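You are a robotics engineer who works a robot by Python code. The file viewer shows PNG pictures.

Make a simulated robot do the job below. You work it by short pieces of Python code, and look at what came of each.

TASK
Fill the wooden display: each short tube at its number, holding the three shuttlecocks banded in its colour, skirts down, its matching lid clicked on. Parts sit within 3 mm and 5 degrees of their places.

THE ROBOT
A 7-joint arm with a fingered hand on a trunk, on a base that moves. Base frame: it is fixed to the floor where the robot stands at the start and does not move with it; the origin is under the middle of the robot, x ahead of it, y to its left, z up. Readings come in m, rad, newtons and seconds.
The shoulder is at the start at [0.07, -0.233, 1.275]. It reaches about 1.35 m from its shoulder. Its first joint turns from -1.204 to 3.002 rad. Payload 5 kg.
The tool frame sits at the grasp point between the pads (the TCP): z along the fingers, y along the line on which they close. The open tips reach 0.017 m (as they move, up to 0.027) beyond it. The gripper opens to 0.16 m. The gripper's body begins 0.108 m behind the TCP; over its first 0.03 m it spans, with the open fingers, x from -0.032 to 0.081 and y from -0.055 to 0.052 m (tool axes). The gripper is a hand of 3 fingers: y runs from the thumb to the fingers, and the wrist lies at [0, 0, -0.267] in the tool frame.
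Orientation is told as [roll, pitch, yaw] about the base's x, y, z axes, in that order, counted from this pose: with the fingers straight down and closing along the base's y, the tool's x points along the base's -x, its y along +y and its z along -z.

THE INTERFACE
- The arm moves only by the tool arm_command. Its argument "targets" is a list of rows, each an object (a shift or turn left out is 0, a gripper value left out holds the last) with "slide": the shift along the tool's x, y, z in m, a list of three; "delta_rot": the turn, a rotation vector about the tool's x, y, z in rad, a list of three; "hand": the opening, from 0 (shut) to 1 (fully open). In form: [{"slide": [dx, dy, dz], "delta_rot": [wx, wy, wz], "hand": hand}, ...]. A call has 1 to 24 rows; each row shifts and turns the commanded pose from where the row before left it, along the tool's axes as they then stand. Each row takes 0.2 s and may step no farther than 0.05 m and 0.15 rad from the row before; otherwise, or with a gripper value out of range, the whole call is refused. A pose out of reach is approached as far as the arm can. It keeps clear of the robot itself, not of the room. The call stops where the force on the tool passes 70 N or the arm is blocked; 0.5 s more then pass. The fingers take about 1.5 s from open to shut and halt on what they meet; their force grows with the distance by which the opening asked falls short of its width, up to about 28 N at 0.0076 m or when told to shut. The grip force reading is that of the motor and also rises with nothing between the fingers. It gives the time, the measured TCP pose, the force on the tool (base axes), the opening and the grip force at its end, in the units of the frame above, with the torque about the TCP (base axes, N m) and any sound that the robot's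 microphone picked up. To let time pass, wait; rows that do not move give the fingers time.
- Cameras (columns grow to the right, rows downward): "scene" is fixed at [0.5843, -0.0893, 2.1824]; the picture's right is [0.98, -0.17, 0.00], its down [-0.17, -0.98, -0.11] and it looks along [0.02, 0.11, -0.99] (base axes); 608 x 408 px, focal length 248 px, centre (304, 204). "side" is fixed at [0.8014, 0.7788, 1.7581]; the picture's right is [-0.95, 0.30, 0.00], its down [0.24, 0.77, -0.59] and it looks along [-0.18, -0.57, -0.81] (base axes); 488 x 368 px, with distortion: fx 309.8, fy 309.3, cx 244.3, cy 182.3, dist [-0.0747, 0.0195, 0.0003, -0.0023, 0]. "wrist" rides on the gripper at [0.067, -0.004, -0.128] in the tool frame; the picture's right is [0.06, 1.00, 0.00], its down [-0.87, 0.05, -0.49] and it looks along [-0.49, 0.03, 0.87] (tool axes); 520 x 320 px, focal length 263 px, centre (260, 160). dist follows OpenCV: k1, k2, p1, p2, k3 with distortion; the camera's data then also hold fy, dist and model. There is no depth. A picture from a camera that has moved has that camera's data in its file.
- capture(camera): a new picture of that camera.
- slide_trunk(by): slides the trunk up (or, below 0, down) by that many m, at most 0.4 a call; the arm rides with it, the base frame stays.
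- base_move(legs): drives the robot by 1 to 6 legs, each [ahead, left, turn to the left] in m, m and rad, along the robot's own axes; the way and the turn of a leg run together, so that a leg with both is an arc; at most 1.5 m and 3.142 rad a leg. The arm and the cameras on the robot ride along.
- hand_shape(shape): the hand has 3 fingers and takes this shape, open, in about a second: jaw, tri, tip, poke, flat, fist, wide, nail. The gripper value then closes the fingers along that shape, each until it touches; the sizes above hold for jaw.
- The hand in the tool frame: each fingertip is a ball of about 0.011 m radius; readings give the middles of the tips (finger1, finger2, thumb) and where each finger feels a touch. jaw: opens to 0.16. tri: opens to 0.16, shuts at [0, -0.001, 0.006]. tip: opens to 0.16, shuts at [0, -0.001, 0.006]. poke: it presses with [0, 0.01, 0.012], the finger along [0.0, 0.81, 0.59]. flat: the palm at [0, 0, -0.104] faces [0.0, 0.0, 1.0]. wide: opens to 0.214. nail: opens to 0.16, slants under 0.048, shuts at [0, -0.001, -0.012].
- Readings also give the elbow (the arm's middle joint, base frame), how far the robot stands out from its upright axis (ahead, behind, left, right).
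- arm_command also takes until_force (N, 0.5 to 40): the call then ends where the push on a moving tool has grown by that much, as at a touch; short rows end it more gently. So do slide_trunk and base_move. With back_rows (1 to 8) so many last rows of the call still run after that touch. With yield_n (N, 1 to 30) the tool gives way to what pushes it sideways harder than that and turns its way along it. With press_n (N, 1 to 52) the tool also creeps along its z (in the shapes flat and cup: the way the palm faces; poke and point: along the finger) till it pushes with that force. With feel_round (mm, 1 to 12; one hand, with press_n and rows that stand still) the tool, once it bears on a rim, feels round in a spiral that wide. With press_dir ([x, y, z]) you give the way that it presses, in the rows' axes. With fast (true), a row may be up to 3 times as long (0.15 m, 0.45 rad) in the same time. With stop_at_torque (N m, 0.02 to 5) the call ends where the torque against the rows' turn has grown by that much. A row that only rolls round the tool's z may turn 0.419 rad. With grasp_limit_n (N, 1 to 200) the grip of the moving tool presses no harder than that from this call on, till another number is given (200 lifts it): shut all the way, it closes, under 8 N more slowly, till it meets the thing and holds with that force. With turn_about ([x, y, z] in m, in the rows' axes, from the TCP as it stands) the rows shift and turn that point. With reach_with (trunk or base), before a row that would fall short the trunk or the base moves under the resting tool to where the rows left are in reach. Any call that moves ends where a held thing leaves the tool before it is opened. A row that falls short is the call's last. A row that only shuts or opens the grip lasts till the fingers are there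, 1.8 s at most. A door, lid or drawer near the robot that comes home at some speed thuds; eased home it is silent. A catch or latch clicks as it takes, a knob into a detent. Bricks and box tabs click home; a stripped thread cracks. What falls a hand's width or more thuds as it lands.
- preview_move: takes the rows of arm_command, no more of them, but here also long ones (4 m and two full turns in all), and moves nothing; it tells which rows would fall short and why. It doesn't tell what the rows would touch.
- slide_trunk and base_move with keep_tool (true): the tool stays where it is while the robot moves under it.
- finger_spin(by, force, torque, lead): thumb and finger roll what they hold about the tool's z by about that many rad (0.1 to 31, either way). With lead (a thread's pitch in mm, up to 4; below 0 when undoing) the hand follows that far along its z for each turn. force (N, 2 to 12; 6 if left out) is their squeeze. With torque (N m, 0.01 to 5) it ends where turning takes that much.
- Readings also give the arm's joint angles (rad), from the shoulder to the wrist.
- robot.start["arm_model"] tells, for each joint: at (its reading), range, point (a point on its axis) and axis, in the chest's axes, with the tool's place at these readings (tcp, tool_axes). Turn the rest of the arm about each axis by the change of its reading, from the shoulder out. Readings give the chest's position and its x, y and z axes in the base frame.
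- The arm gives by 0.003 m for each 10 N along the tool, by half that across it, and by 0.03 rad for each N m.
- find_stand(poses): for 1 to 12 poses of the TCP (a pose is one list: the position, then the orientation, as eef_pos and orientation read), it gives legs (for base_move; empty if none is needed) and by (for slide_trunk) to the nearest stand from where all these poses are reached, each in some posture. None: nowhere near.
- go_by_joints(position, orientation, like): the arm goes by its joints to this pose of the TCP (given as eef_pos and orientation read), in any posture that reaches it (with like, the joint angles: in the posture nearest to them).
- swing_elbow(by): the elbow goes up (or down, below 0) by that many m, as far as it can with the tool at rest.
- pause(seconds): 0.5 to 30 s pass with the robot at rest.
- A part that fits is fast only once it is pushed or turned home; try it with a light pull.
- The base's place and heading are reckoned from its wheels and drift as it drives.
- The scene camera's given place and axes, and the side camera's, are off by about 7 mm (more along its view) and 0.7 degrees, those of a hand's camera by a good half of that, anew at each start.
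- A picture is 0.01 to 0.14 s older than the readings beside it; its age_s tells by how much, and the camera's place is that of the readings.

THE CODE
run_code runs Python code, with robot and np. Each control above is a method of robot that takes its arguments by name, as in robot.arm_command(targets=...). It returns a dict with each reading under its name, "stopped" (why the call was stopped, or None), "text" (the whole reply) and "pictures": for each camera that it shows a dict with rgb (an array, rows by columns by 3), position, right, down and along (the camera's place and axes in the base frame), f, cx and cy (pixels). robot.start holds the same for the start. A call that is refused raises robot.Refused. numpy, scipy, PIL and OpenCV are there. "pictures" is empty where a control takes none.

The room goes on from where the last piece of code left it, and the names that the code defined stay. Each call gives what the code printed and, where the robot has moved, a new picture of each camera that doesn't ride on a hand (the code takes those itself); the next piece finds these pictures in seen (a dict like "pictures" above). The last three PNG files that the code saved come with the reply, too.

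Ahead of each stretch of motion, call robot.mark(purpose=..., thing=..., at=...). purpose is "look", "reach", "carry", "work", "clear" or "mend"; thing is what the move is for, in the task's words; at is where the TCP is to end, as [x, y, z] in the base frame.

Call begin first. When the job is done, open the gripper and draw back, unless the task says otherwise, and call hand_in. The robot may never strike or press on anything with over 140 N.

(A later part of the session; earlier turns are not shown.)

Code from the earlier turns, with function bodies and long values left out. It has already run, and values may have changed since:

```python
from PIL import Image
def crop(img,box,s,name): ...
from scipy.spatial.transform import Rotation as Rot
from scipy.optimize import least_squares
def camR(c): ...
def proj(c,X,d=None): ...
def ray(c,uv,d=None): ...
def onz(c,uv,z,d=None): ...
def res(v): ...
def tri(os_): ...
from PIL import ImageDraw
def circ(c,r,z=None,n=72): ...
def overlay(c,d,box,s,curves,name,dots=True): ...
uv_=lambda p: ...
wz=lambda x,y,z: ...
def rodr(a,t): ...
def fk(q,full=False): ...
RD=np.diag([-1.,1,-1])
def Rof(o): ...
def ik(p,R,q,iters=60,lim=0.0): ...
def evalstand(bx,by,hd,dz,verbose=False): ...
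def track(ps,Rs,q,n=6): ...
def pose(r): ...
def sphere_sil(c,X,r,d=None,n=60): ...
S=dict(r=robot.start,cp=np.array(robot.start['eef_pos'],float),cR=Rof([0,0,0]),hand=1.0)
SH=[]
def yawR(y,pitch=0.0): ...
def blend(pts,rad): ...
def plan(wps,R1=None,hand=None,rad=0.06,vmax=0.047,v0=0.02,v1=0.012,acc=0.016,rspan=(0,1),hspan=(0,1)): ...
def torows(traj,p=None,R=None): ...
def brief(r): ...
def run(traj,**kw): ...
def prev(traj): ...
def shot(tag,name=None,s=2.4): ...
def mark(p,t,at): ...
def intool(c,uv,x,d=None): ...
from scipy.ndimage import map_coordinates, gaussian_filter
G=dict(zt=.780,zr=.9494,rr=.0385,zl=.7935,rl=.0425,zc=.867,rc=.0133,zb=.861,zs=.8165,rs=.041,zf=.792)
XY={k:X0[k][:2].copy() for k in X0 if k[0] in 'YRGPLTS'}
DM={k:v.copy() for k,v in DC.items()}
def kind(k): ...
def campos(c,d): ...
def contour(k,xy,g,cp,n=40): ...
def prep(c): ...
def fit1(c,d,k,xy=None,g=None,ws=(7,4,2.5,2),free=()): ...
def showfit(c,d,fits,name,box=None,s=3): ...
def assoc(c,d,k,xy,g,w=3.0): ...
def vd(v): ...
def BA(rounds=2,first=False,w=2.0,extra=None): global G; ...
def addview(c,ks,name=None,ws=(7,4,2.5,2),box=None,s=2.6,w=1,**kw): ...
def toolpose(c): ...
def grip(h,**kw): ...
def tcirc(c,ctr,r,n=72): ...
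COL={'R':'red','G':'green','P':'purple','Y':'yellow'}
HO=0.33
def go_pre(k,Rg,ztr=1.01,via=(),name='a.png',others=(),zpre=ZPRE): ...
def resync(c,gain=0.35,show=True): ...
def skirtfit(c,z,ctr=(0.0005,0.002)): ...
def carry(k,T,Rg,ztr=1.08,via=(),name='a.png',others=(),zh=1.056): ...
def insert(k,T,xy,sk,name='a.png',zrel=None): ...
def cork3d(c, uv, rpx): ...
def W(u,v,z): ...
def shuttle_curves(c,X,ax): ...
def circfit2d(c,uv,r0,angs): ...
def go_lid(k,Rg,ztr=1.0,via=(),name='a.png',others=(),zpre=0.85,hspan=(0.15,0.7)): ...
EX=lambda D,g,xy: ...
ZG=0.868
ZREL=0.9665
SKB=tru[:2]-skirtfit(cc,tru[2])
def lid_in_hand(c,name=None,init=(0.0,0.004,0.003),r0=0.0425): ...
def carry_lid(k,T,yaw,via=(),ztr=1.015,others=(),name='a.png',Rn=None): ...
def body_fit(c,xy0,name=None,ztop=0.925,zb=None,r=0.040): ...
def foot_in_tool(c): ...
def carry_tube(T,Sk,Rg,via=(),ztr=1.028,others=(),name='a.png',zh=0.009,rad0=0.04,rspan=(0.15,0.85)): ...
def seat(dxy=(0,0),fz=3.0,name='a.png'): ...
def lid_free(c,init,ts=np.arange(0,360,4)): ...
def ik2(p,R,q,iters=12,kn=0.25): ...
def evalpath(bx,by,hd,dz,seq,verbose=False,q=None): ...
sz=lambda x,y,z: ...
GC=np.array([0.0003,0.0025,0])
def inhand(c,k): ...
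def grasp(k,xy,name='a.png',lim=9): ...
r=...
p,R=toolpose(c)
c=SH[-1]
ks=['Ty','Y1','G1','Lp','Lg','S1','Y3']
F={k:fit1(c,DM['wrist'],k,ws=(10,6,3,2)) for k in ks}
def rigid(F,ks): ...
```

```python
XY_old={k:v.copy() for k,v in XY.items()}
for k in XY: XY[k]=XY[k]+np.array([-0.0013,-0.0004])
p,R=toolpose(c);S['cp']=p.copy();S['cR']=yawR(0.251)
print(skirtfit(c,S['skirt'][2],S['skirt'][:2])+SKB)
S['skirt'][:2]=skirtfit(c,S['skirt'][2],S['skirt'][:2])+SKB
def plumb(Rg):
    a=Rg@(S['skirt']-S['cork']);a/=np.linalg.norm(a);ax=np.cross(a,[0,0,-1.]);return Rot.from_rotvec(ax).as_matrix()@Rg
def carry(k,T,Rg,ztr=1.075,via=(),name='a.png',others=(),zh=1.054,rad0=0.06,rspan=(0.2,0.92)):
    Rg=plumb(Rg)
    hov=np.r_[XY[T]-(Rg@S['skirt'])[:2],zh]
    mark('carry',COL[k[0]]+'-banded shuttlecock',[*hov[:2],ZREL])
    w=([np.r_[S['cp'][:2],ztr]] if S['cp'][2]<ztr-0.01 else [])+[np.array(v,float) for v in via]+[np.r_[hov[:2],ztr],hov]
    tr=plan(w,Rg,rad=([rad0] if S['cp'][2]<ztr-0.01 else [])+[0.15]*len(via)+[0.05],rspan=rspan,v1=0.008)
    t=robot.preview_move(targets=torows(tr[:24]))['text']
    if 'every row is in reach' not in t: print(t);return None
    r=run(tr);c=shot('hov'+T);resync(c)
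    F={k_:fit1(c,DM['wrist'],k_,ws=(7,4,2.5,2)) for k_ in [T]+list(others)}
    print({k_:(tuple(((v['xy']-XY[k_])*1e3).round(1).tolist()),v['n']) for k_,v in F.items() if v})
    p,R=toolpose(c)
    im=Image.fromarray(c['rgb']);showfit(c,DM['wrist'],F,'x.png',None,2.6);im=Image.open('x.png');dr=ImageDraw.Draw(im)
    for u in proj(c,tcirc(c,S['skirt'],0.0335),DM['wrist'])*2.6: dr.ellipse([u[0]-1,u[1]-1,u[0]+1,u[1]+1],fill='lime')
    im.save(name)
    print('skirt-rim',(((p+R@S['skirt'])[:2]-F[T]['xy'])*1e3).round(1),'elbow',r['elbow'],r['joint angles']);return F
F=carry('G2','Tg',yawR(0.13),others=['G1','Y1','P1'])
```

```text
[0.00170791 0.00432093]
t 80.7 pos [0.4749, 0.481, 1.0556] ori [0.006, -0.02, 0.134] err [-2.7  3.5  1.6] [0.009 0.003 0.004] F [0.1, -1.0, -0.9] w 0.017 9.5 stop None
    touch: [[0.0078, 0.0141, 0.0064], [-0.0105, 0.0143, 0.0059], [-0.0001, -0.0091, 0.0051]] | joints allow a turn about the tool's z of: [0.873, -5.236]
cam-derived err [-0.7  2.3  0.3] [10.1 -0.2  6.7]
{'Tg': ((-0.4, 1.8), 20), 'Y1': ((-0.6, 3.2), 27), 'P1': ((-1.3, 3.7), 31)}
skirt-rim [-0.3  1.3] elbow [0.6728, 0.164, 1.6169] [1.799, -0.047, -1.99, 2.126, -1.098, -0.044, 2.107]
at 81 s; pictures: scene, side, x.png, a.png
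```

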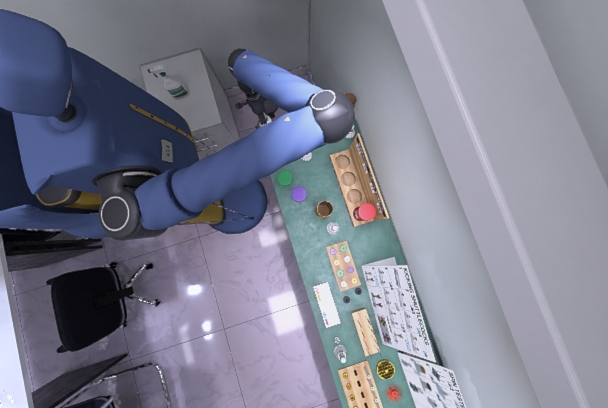

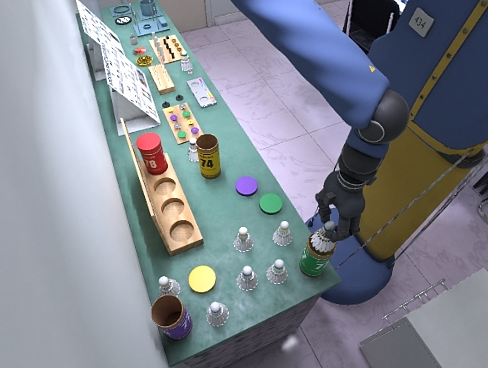

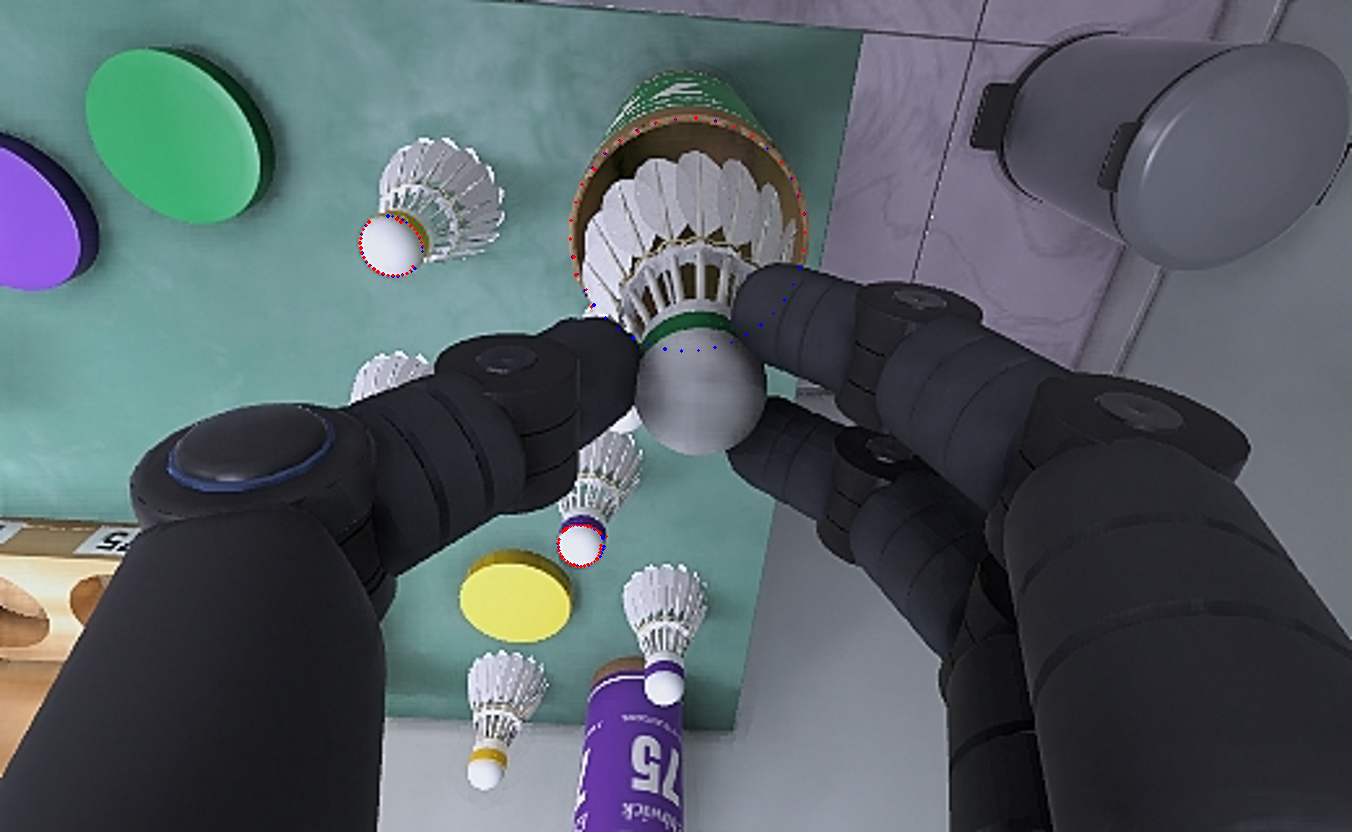

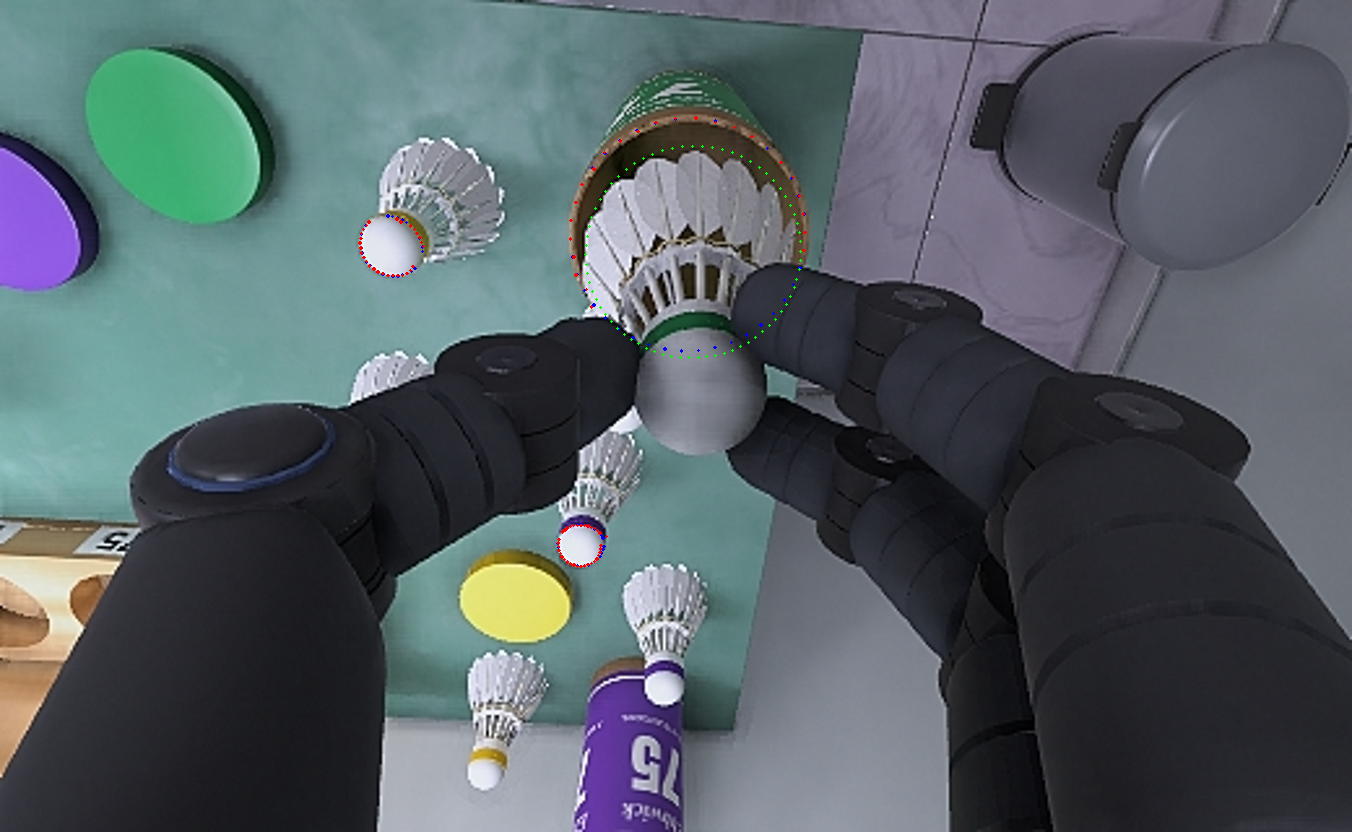

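```python
def skirtfit2(c,z,ctr):
    prep(c);p,R=toolpose(c);d=DM['wrist'];im=c['sm']+3
    wh=np.minimum((im[...,0]-0.9*im[...,1]),(im[...,2]-0.88*im[...,0]))/im.sum(2)*3
    wh=np.clip(wh,-0.12,0.06)*400+np.minimum(im.min(2),130)*0.25
    ctr=np.array(ctr,float)
    for it in range(2):
        ang=-np.radians(np.arange(-62,88,2.0));rr=np.arange(0.027,0.0385,0.0002);out=[]
        for a in ang:
            X=np.stack([ctr[0]+rr*np.cos(a),ctr[1]+rr*np.sin(a),np.full(len(rr),z)],1);u=proj(c,p+X@R.T,d)
            pr=map_coordinates(wh,[u[:,1]-.5,u[:,0]-.5],order=1);gr=pr[:-6]-pr[6:];j=gr.argmax()
            if gr[j]>12: out.append((a,rr[j+3]))
        a,r=np.array(out).T
        ctr=ctr+least_squares(lambda v:np.r_[(r-(v[0]*np.cos(a)+v[1]*np.sin(a)+0.0322)),v*0.5],[0,0],loss='soft_l1',f_scale=0.001).x
    return ctr,len(a)
cc=SH[3];pp,RR=toolpose(cc);tru=RR.T@(np.r_[XY_old['R1'],G['zt']]-pp);SKB2=tru[:2]-skirtfit2(cc,tru[2],tru[:2])[0];print('bias',SKB2)
for cc in [a for a in SH if a['tag'] in('gripG2','afterbase','hovTg')]:
    s_,n_=skirtfit2(cc,S['skirt'][2],S['skirt'][:2]);print(cc['tag'],((s_+SKB2)*1e3).round(1),n_)
for cc,z in zip([a for a in SH if a['tag']=='hovTr'],(.0885,.086,.0885)):
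    s_,n_=skirtfit2(cc,z,GC[:2]);print(cc['tag'],((s_+SKB2)*1e3).round(1),n_)
def cork_tool(c,ck):
    p,R=toolpose(c);g=dict(G);z=(p+R@ck)[2];g['zb']=z-0.0003;g['zc']=z
    Fk=fit1(c,DM['wrist'],'R1',xy=(p+R@ck)[:2],g=g,ws=(4,2.5,2))
    return ck if Fk is None else R.T@(np.r_[Fk['xy'],z]-p)
def lower_in(k,T,xy,off=(0,0),name='a.png',zrel=None):
    c=SH[-1];p,R=toolpose(c)
    s_,n_=skirtfit2(c,S['skirt'][2],S['skirt'][:2]);S['skirt'][:2]=s_+SKB2;S['cork']=cork_tool(c,S['cork'])
    a=R@(S['skirt']-S['cork']);a/=np.linalg.norm(a);ax=np.cross(a,[0,0,-1.]);print('skirt',(S['skirt']*1e3).round(1),n_,'cork',(S['cork']*1e3).round(1),'tilt mrad',(ax*1e3).round(0))
    resync(c,gain=0.4,show=False);dR=Rot.from_rotvec(ax*0.8).as_matrix();Rg=dR@S['cR'];Ra=dR@R
    aim=xy+np.array(off)
    t1=np.r_[xy-(Ra@S['skirt'])[:2],1.043];t2=np.r_[aim-(Ra@(0.5*S['skirt']+0.5*S['cork']))[:2],zrel or ZREL]
    r=run(plan([t1,t2],Rg,rad=0.004,v0=0.009,v1=0.003,acc=0.011,rspan=(0,0.12)))
    c=shot('in'+T);resync(c);p,R=toolpose(c);Fr=fit1(c,DM['wrist'],T,xy=xy,ws=(4,2.5,2))
    rim=Fr['xy'] if Fr else xy
    e=(p+R@S['cork'])[:2]-rim-np.array(off);e2=(p+R@S['skirt'])[:2]-rim-np.array(off)
    print('rim shift',((rim-xy)*1e3).round(1),'cork err',(e*1e3).round(1),'skirt err',(e2*1e3).round(1),'z',p[2].round(4))
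    if name: crop((255*(c['rgb']/255.)**0.75).astype(np.uint8),(180,25,360,205),4,name)
    return (e+e2)/2
def release(k,T,n,name='b.png'):
    mark('clear',COL[k[0]]+'-banded shuttlecock',S['cp'])
    r=grip(0.165);c=shot('rel'+k);Fr=fit1(c,DM['wrist'],T,ws=(4,2.5,2));XY[T]=Fr['xy'].copy() if Fr else XY[T]
    return stackfit(c,T,n,name)
ZC=[0.8705,0.9035,0.9365]
def stackfit(c,T,n,name='b.png'):
    g=dict(G);g['zc']=ZC[n];g['zb']=ZC[n]-0.0003;best=None
    for dx in (-.005,0,.005):
        for dy in (-.006,0,.006):
            Fk=fit1(c,DM['wrist'],'R1',xy=XY[T]+[dx,dy],g=g,ws=(4,2.5,2))
            if Fk and (best is None or Fk['n']>best['n']): best=Fk
    cg=dict(c);cg['rgb']=(255*(c['rgb']/255.)**0.7).astype(np.uint8)
    overlay(cg,DM['wrist'],(195,45,335,190),6.5,shuttle_curves(c,np.r_[XY[T],ZC[n]],[0,0,1])[:1]+[(sphere_sil(c,np.r_[XY[T],ZC[n]],G['rc'],DM['wrist']),'red'),(sphere_sil(c,np.r_[best['xy'],ZC[n]],G['rc'],DM['wrist']),'cyan')],name)
    o=best['xy']-XY[T];print('cork off axis',(o*1e3).round(1),best['n']);return o
XY['Tg']=F['Tg']['xy'].copy()
for k in ('Y1','P1'): XY[k]=F[k]['xy'].copy()
e=lower_in('G2','Tg',XY['Tg'])
```

```text
bias [-0.0006766   0.00067629]
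gripG2 [0.8 2.4] 75
afterbase [1.8 4.5] 75
hovTg [0.4 3.3] 75
hovTr [1.7 2.7] 75
hovTr [ 3.9 -1.2] 71
hovTr [6.6 1. ] 75
skirt [ 0.4  3.3 87.2] 75 cork [-0.2  4.1  3.1] tilt mrad [-0. 16.  0.]
t 82.2 pos [0.4753, 0.4785, 0.9651] ori [-0.002, -0.006, 0.135] err [-1.7 -0.8 -1.4] [-0.001  0.003  0.005] F [0.0, 0.3, -0.3] w 0.017 9.2 stop None
    touch: [[0.008, 0.0138, 0.0065], [-0.0109, 0.0152, 0.0057], [0.0001, -0.009, 0.0053]] | joints allow a turn about the tool's z of: [1.047, -5.236]
cam-derived err [-0.8 -1.1 -0.4] [3.4 0.5 3. ]
rim shift [-0.1  0.3] cork err [-0.9 -1.4] skirt err [-0.7 -2. ] z 0.9661
at 82 s; pictures: scene, side, a.png
```

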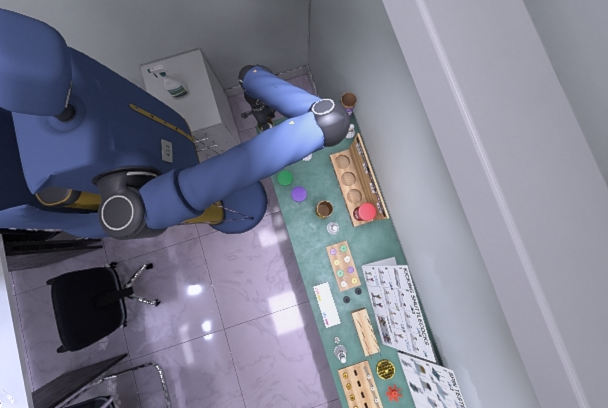

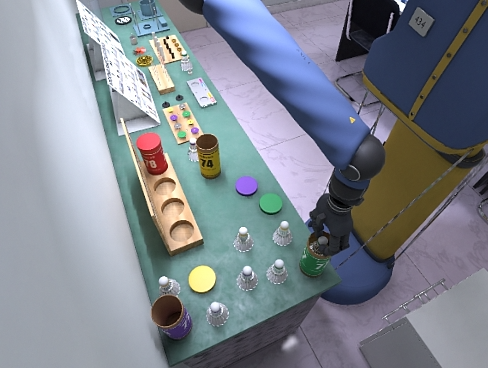

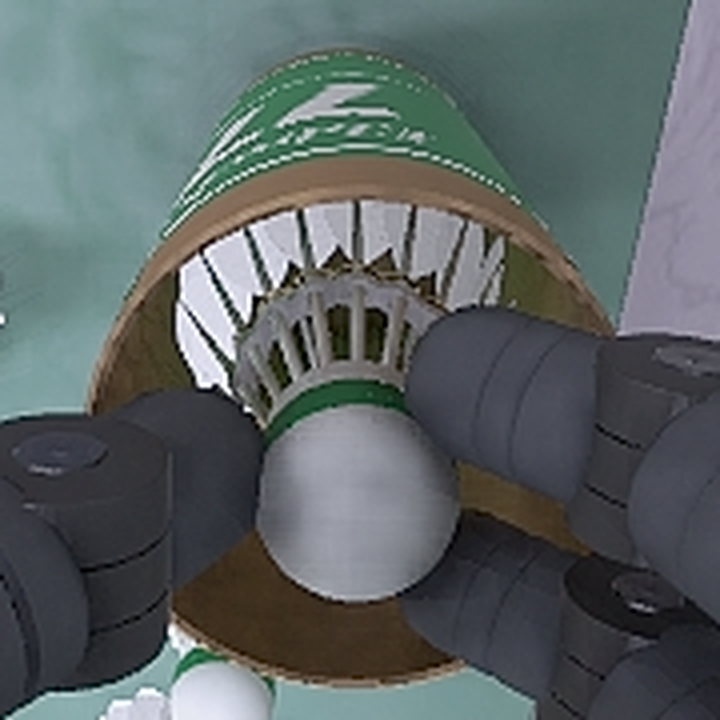

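```python
def release(k,T,n,e=None,name='b.png'):
    mark('clear',COL[k[0]]+'-banded shuttlecock',S['cp'])
    if e is not None and np.linalg.norm(e)>0.001:
        q=S['cp']-np.r_[e,0];r=run([(q,S['cR'],None),(q,S['cR'],None),(q,S['cR'],0.165)])
    else: r=grip(0.165)
    c=shot('rel'+k);resync(c);Fr=fit1(c,DM['wrist'],T,ws=(4,2.5,2))
    if Fr: print('rim shift',((Fr['xy']-XY[T])*1e3).round(1));XY[T]=Fr['xy'].copy()
    p,R=toolpose(c);print('released at',(((p+R@S['cork'])[:2]-XY[T])*1e3).round(1))
    S['low']=stackfit(c,T,n,name);return S['low']
o=release('G2','Tg',0,e)
```

```text
t 83.7 pos [0.4775, 0.4816, 0.9664] ori [-0.001, -0.008, 0.135] err [0. 1. 0.] [0.    0.001 0.005] F [-0.4, 0.5, 0.5] w 0.0256 0.0 stop None
    mean force: [-0.19, 0.17, 0.09] | joints allow a turn about the tool's z of: [1.047, -5.236] | heard: thud
cam-derived err [ 0.7 -0.2 -0.3] [ 2.3 -1.8  4.7]
rim shift [0.1 0.1]
released at [1. 1.]
cork off axis [-2.7 -0.7] 17
at 84 s; pictures: scene, side, b.png
```

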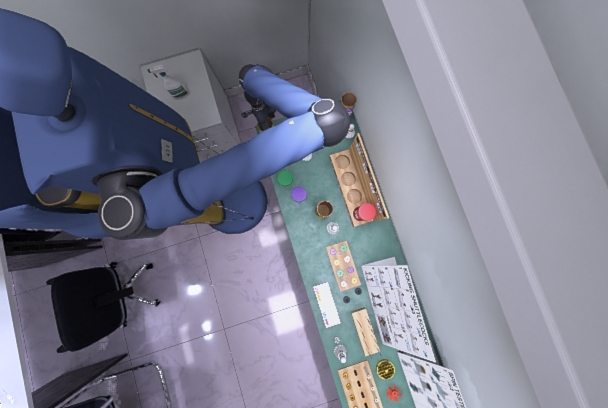

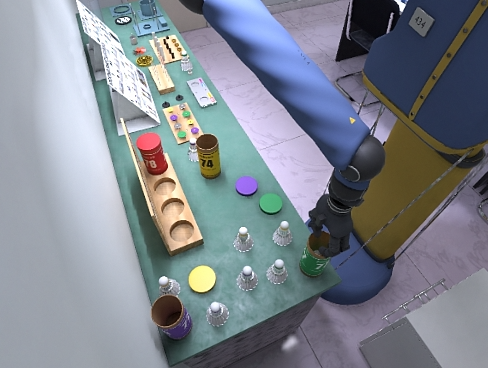

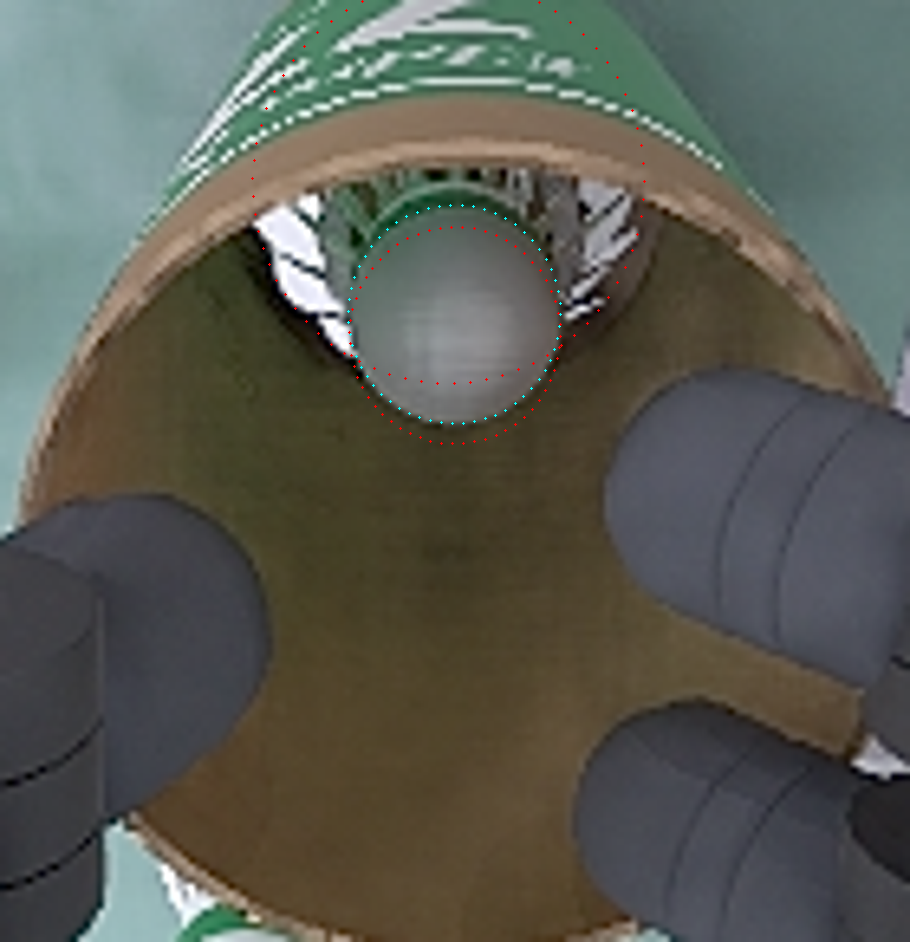

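```python
def go_pre(k,Rg,ztr=1.0,via=(),name='a.png',others=(),zpre=0.92,rad0=0.03,hspan=(0.12,0.6),rspan=(0.08,0.85)):
    tgt=np.r_[XY[k],0]-Rg@np.r_[GC[:2],0];tgt[2]=ZG
    mark('reach',COL[k[0]]+'-banded shuttlecock',tgt)
    w=[np.r_[S['cp'][:2],ztr]]+[np.array(v,float) for v in via]+[np.r_[tgt[:2],via[-1][2] if len(via) else ztr],np.r_[tgt[:2],zpre]]
    tr=plan(w,Rg,hand=HO,rad=[rad0]+[0.15]*len(via)+[0.06],rspan=rspan,hspan=hspan,v0=0.016,v1=0.009)
    t=robot.preview_move(targets=torows(tr[:24]))['text']
    if 'every row is in reach' not in t: print(t);return None
    r=run(tr);c=shot('pre'+k);resync(c)
    F={k_:fit1(c,DM['wrist'],k_,ws=(9,5,2.5,2)) for k_ in [k]+list(others)}
    print({k_:(tuple(((v['xy']-XY[k_])*1e3).round(1).tolist()),v['n']) for k_,v in F.items() if v},'elbow',r['elbow'],r['joint angles']);showfit(c,DM['wrist'],F,name,None,2.4)
    return F
F=go_pre('G1',yawR(0.13),others=['P1','Y2'])
```

```text
t 85.6 pos [0.5942, 0.469, 0.923] ori [-0.001, -0.002, 0.135] err [-1.  -0.3  3. ] [-0.001 -0.002  0.005] F [0.4, -0.3, 0.6] w 0.0523 0.1 stop None
    joints allow a turn about the tool's z of: [1.396, -4.887]
cam-derived err [ 0.5 -1.4  1.5] [ 2.1 -6.2  4.2]
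{'G1': ((-0.4, 2.7), 28), 'P1': ((0.0, -0.7), 31), 'Y2': ((-1.1, 4.4), 11)} elbow [0.6893, 0.1314, 1.5216] [1.648, 0.01, -2.161, 1.84, -0.984, -0.08, 1.772]
at 86 s; pictures: scene, side, a.png
```

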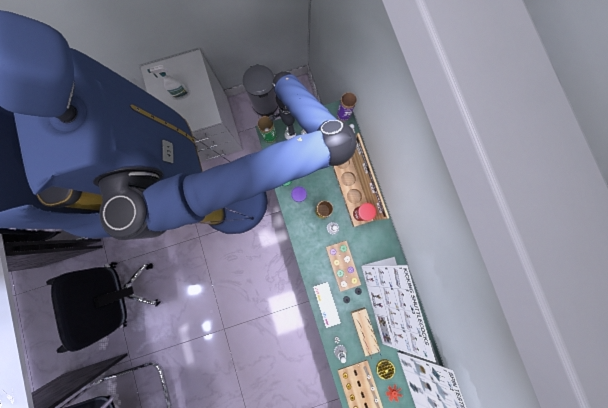

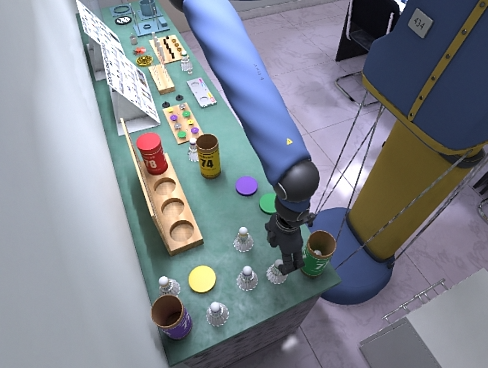

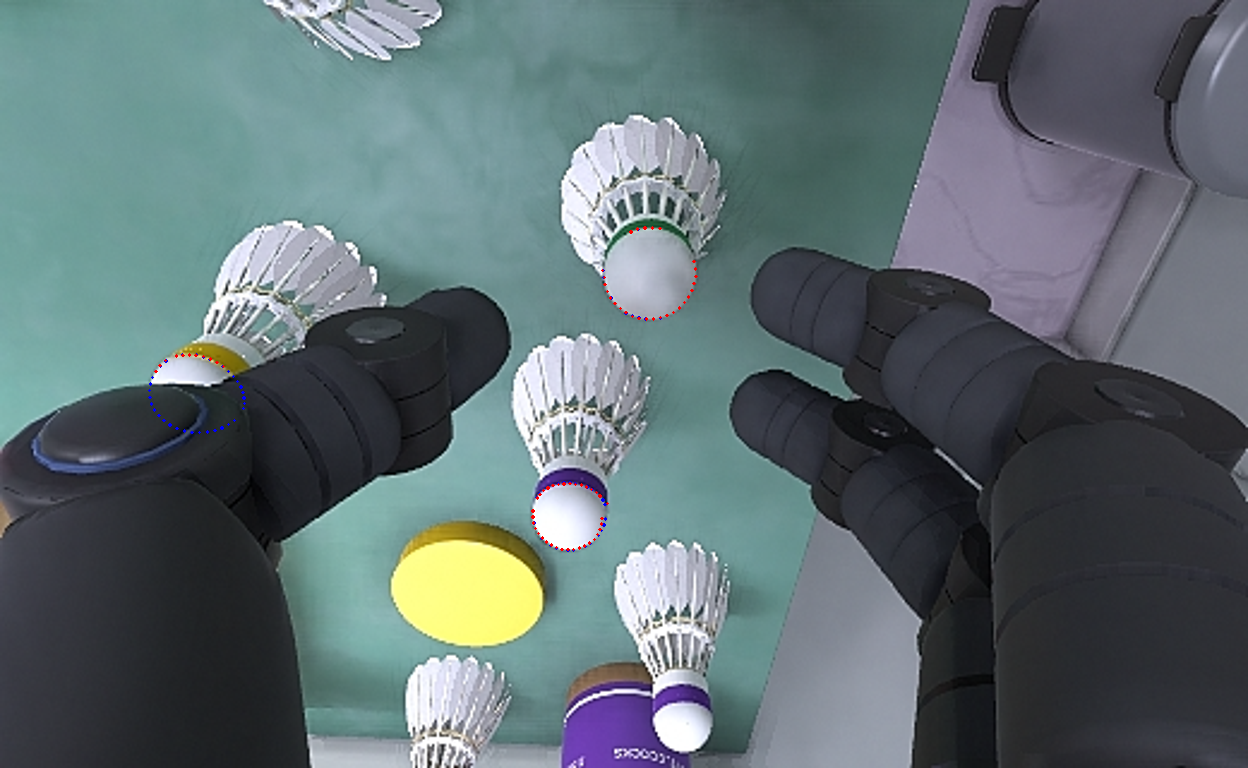

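```python
XY['P1']=F['P1']['xy'].copy()
ok=grasp('G1',F['G1']['xy'],'b.png')
if ok: F=carry('G1','Tg',yawR(0.13),others=['Y1','P1'],rad0=0.05)
```

```text
t 88.8 pos [0.5943, 0.4727, 0.869] ori [0.001, -0.004, 0.135] err [-0.5  0.7  1. ] [ 0.002 -0.004  0.005] F [0.4, 0.2, 0.8] w 0.0196 6.8 stop None
    touch: [[0.0088, 0.013, 0.0058], [-0.0085, 0.0138, 0.0054], [-0.0009, -0.012, 0.0055]] | joints allow a turn about the tool's z of: [1.396, -4.887]
cam-derived err [ 0.8 -0.2 -0.5] [ 3.6 -7.6  5.2]
before [1.1 2.8 2.6] cork [1.  2.3 2.6] 11 skirt [ 2.   0.5 86.8]
t 91.0 pos [0.4779, 0.4831, 1.0543] ori [0.021, -0.013, 0.13] err [-0.3  1.8  0.3] [-0.    -0.001  0.   ] F [0.2, -0.5, 0.5] w 0.0191 9.0 stop None
    touch: [[0.0087, 0.0126, 0.006], [-0.0092, 0.0127, 0.006], [-0.0013, -0.0113, 0.0048]] | joints allow a turn about the tool's z of: [0.873, -5.236]
cam-derived err [ 1.   1.  -0.2] [ 1.1 -1.5 -0.4]
{'Tg': ((0.9, -0.4), 16), 'Y1': ((0.3, -0.7), 29), 'P1': ((0.3, -0.5), 33)}
skirt-rim [0.2 1.5] elbow [0.6734, 0.158, 1.6131] [1.796, -0.038, -1.99, 2.122, -1.082, -0.045, 2.098]
at 91 s; pictures: scene, side, b.png, x.png, a.png
```

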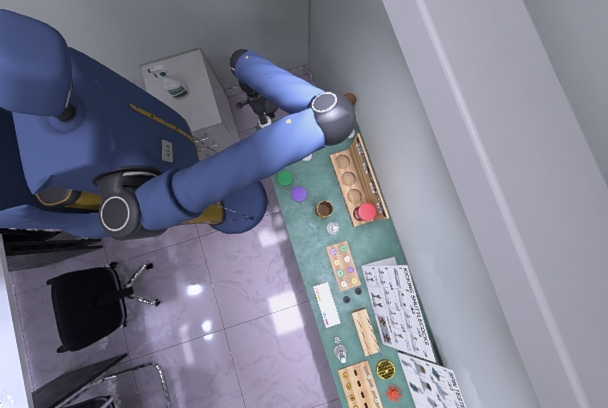

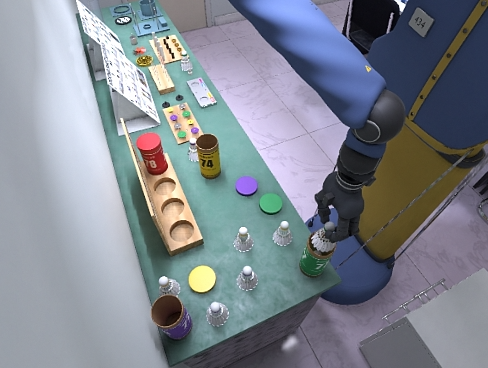

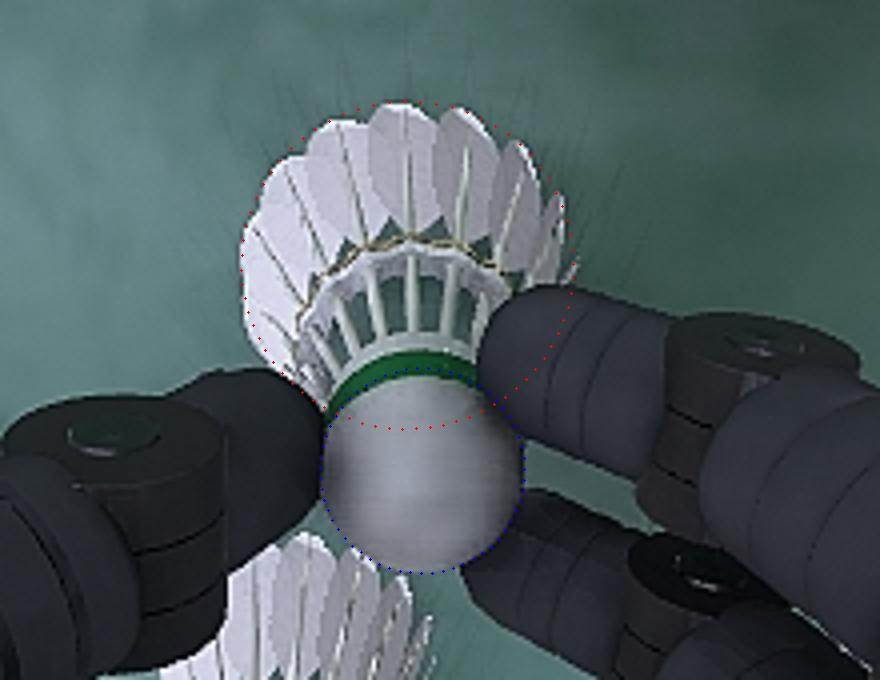

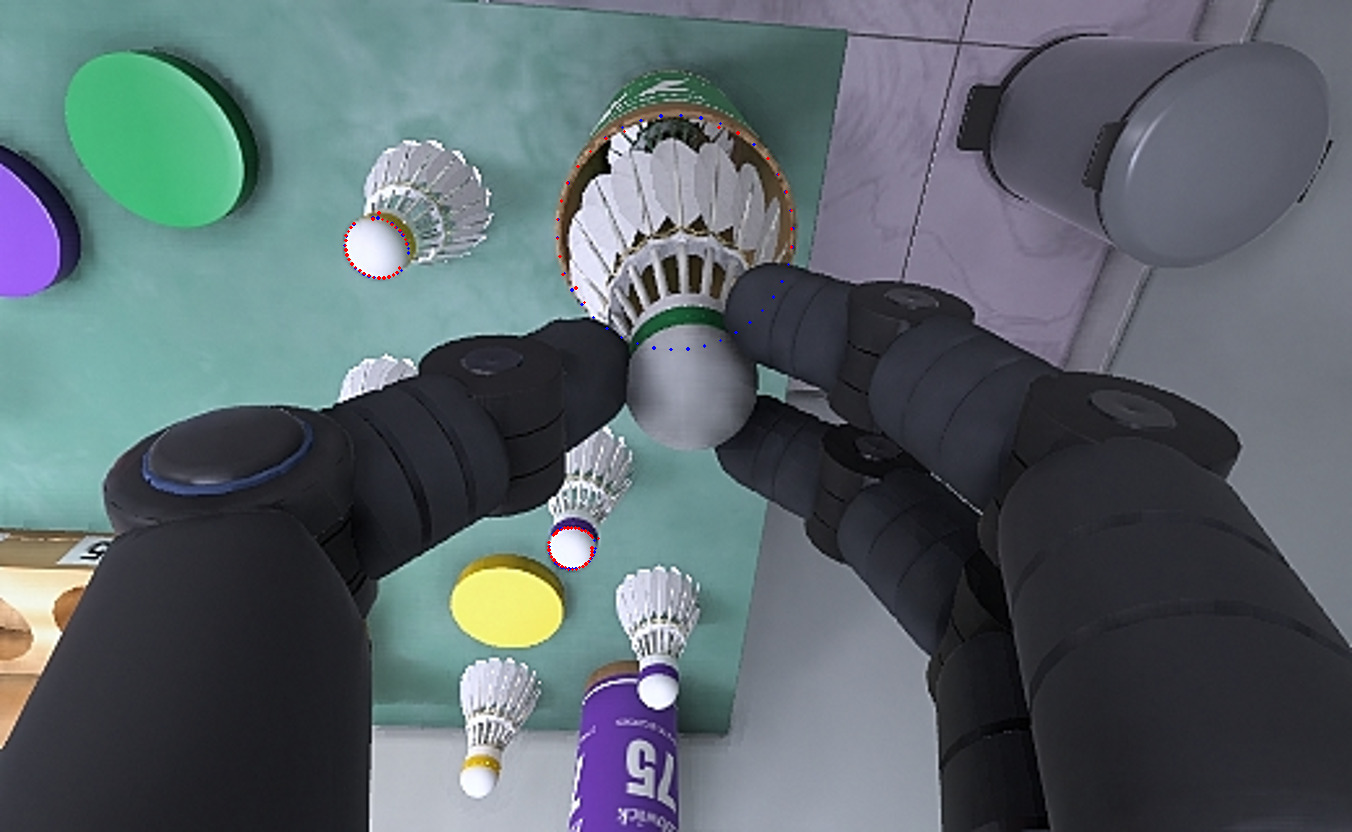

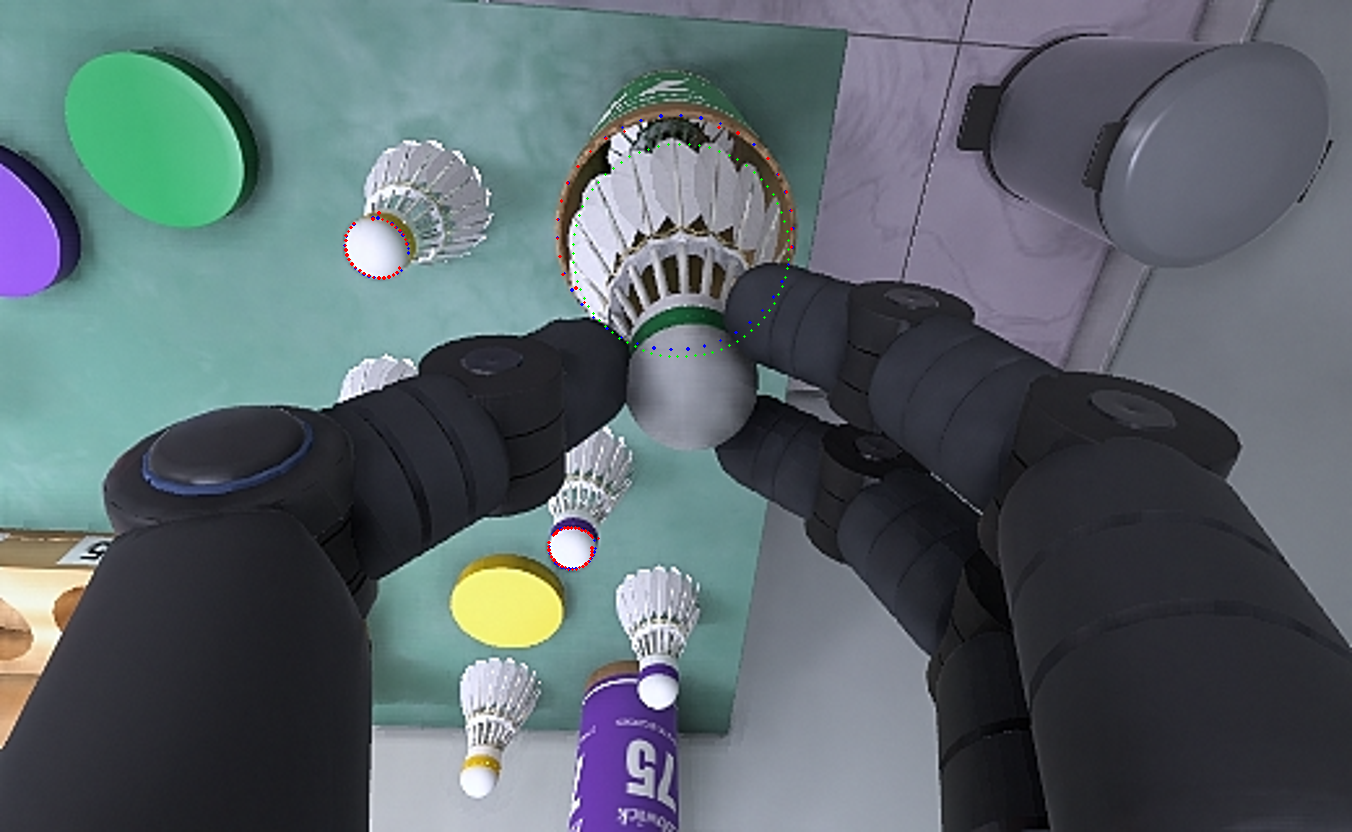

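```python
def lower_in(k,T,xy,n,off=(0,0),name=None,zrel=None):
    c=SH[-1];p,R=toolpose(c)
    s_,n_=skirtfit2(c,S['skirt'][2],S['skirt'][:2]);s_=s_+SKB2
    if n==0: S['skirt'][:2]=s_
    elif abs(s_[1]-S['skirt'][1])<0.003: S['skirt'][1]=s_[1]
    ck=cork_tool(c,S['cork'])
    if np.linalg.norm(ck-S['cork'])<0.002: S['cork']=ck
    a=R@(S['skirt']-S['cork']);a/=np.linalg.norm(a);ax=np.cross(a,[0,0,-1.]);print('skirt',(S['skirt']*1e3).round(1),(s_*1e3).round(1),'cork',(S['cork']*1e3).round(1),'tilt mrad',(ax*1e3).round(0))
    resync(c,gain=0.4,show=False);dR=Rot.from_rotvec(ax*0.8).as_matrix();Rg=dR@S['cR'];Ra=dR@R
    aim=xy+np.array(off)
    t1=np.r_[xy-(Ra@S['skirt'])[:2],1.043];t2=np.r_[aim-(Ra@(0.5*S['skirt']+0.5*S['cork']))[:2],zrel or ZREL]
    r=run(plan([t1,t2],Rg,rad=0.004,v0=0.009,v1=0.003,acc=0.011,rspan=(0,0.12)))
    if r['stopped'] or np.abs(r['force']).max()>2.8: print('CHECK FORCE');return None
    c=shot('in'+T);resync(c);p,R=toolpose(c);Fr=fit1(c,DM['wrist'],T,xy=xy,ws=(4,2.5,2))
    rim=Fr['xy'] if Fr else xy
    e=(p+R@S['cork'])[:2]-rim-np.array(off);e2=(p+R@S['skirt'])[:2]-rim-np.array(off)
    print('rim shift',((rim-xy)*1e3).round(1),'cork err',(e*1e3).round(1),'skirt err',(e2*1e3).round(1),'z',p[2].round(4))
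    if name: crop((255*(c['rgb']/255.)**0.75).astype(np.uint8),(180,25,360,205),4,name)
    return (e+e2)/2
XY['Tg']=0.5*(XY['Tg']+F['Tg']['xy'])
e=lower_in('G1','Tg',XY['Tg'],1,off=(-0.002,-0.0007),name='a.png')
if e is not None and np.linalg.norm(e)<0.004: o=release('G1','Tg',1,e)
```

```text
skirt [ 2.  -0.9 86.8] [ 7.  -0.9] cork [0.6 2.3 2.6] tilt mrad [16. -1.  0.]
t 92.4 pos [0.4727, 0.4812, 0.9681] ori [0.035, -0.015, 0.127] err [-3.6  0.8  1.6] [ 0.001 -0.    -0.003] F [0.3, -0.2, 0.7] w 0.0191 8.7 stop None
    touch: [[0.0091, 0.0128, 0.0054], [-0.0091, 0.0127, 0.0064], [-0.0009, -0.0113, 0.0045]] | joints allow a turn about the tool's z of: [1.047, -5.236]
cam-derived err [-2.7 -1.9  0. ] [ 2.7 -1.5 -0.6]
rim shift [-1.1 -1.6] cork err [-1.6 -0.1] skirt err [-1.6 -0.2] z 0.9665
t 93.7 pos [0.4748, 0.4799, 0.9671] ori [0.035, -0.015, 0.129] err [-2.1 -0.   0.6] [ 0.001 -0.    -0.001] F [-0.9, -0.8, 0.5] w 0.0246 0.0 stop None
    mean force: [-0.04, 0.16, 0.02] | joints allow a turn about the tool's z of: [1.047, -5.236]
cam-derived err [-0.3  0.2  0.2] [ 3.7 -2.3  1. ]
rim shift [-0.9 -0.4]
released at [-0.7 -0.4]
cork off axis [-4.6 -0.9] 11
at 94 s; pictures: scene, side, a.png, b.png
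```

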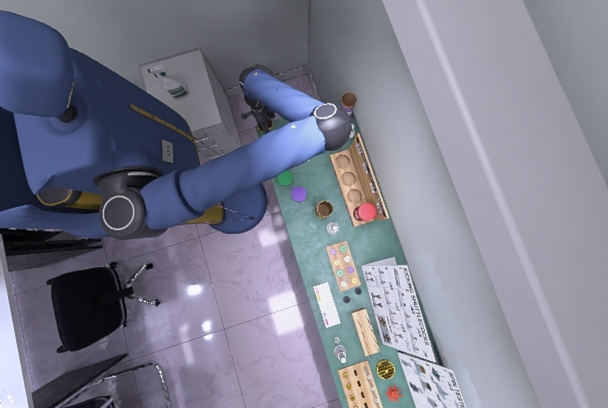

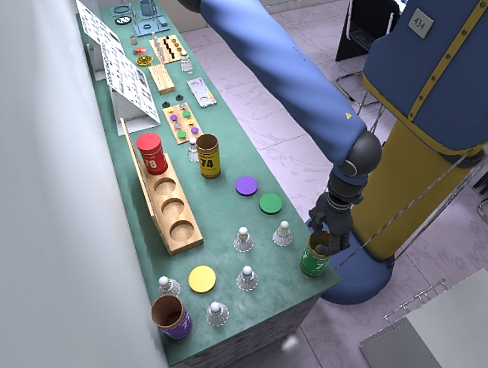

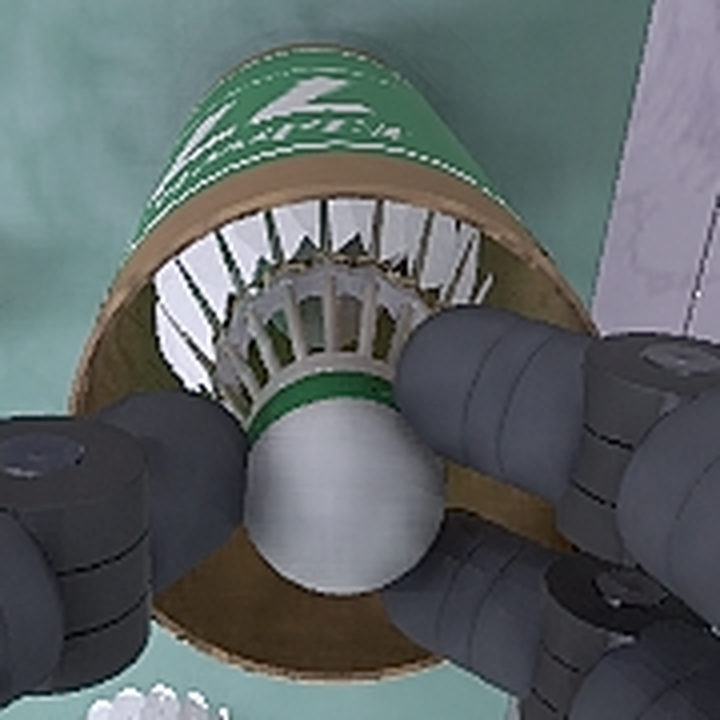

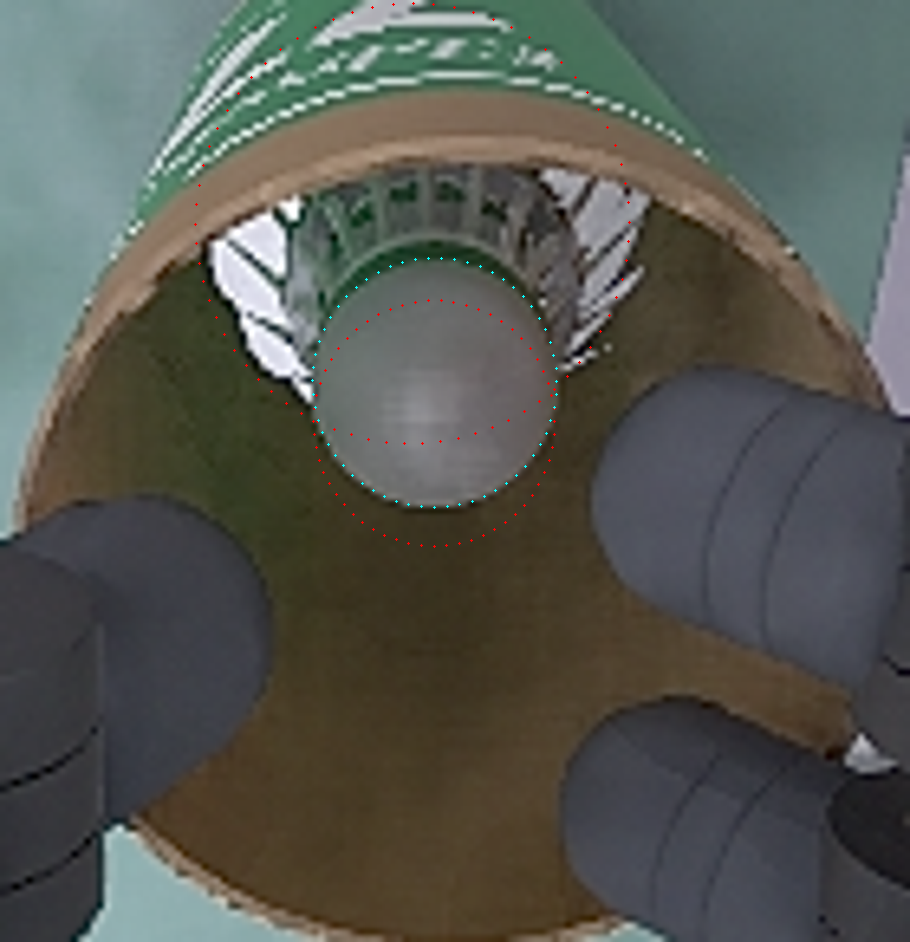

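```python
def showfit(c,d,fits,name,box=None,s=3,extra=()):
    box=box or (0,0,c['rgb'].shape[1],c['rgb'].shape[0])
    im=Image.fromarray(c['rgb']).crop(box);im=im.resize((int(im.width*s),int(im.height*s)),Image.BICUBIC);dr=ImageDraw.Draw(im)
    dot=lambda u,col:dr.ellipse([u[0]-1.2,u[1]-1.2,u[0]+1.2,u[1]+1.2],fill=col)
    for k,F in fits.items():
        if F is None: continue
        X,T,ok,ty=contour(k,F['xy'],F['g'],campos(c,d))
        for u in (proj(c,X[ok],d)-box[:2])*s: dot(u,'blue')
        for u in (F['A'][1]-box[:2])*s: dot(u,'red')
    for X,col in extra:
        for u in (proj(c,X,d)-box[:2])*s: dot(u,col)
    im.save(name)
def travel(w,Rg,**kw):
    kw.setdefault('vmax',0.047);tr=plan(w,Rg,**kw);fast=False
    while len(tr)>24 and kw['vmax']<0.09: kw['vmax']+=0.005;tr=plan(w,Rg,**kw);fast=True
    t=robot.preview_move(targets=torows(tr[:24]))['text']
    if 'every row is in reach' not in t: print(len(tr),t);return None
    if fast: print('rows',len(tr),'vmax',kw['vmax'])
    return run(tr,fast=True) if fast else run(tr)
def go_pre(k,Rg,ztr=1.0,via=(),name='a.png',others=(),zpre=0.92,rad0=0.03,hspan=(0.12,0.6),rspan=(0.08,0.85),rv=0.15,ho=None):
    tgt=np.r_[XY[k],G['zc']]-Rg@np.r_[GC[:2],ZG-G['zc']]
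    mark('reach',COL[k[0]]+'-banded shuttlecock',tgt)
    w=[np.r_[S['cp'][:2],ztr]]+[np.array(v,float) for v in via]+[np.r_[tgt[:2],via[-1][2] if len(via) else ztr],np.r_[tgt[:2],zpre]]
    r=travel(w,Rg,hand=ho or HO,rad=[rad0]+[rv]*len(via)+[0.06],rspan=rspan,hspan=hspan,v0=0.016,v1=0.009)
    if r is None: return None
    c=shot('pre'+k);resync(c)
    F={k_:fit1(c,DM['wrist'],k_,ws=(9,5,2.5,2)) for k_ in [k]+list(others)}
    print({k_:(tuple(((v['xy']-XY[k_])*1e3).round(1).tolist()),v['n']) for k_,v in F.items() if v},'elbow',r['elbow'],r['joint angles']);showfit(c,DM['wrist'],F,name,None,2.4)
    return F
def carry(k,T,Rg,ztr=1.075,via=(),name='a.png',others=(),zh=1.054,rad0=0.06,rspan=(0.2,0.92),rv=0.15,z0=None):
    Rg=plumb(Rg)
    hov=np.r_[XY[T]-(Rg@S['skirt'])[:2],zh]
    mark('carry',COL[k[0]]+'-banded shuttlecock',[*hov[:2],ZREL])
    w=[np.r_[S['cp'][:2],z0 or ztr]]+[np.array(v,float) for v in via]+[np.r_[hov[:2],ztr],hov]
    r=travel(w,Rg,rad=[rad0]+[rv]*len(via)+[0.05],rspan=rspan,v1=0.008,v0=0.016)
    if r is None: return None
    c=shot('hov'+T);resync(c)
    F={k_:fit1(c,DM['wrist'],k_,ws=(7,4,2.5,2)) for k_ in [T]+list(others)}
    print({k_:(tuple(((v['xy']-XY[k_])*1e3).round(1).tolist()),v['n']) for k_,v in F.items() if v})
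    p,R=toolpose(c);showfit(c,DM['wrist'],F,name,None,2.4,[(tcirc(c,S['skirt'],0.0335),'lime')])
    print('skirt-rim',(((p+R@S['skirt'])[:2]-F[T]['xy'])*1e3).round(1),'elbow',r['elbow'],r['joint angles']);return F
S['lowG']=o.copy()
F=go_pre('G3',yawR(0.13),ztr=1.005,via=[[0.68,-0.12,1.005]],rv=0.3,zpre=0.94)
```

```text
rows 24 vmax 0.06699999999999999
t 99.3 pos [0.6578, -0.7598, 0.9387] ori [0.007, -0.002, 0.132] err [ 1.3 -1.4 -1.3] [ 0.007 -0.001  0.002] F [0.2, -0.3, 0.0] w 0.0515 0.0 stop None
    joints allow a turn about the tool's z of: [3.665, -2.618]
cam-derived err [ 0.4 -1.3 -1.5] [10.  -2.   0.4]
{'G3': ((-0.4, 5.7), 20)} elbow [0.3597, -0.4778, 1.4884] [1.677, 1.332, -2.449, 0.826, -0.958, 0.515, -0.36]
at 99 s; pictures: scene, side, a.png
```

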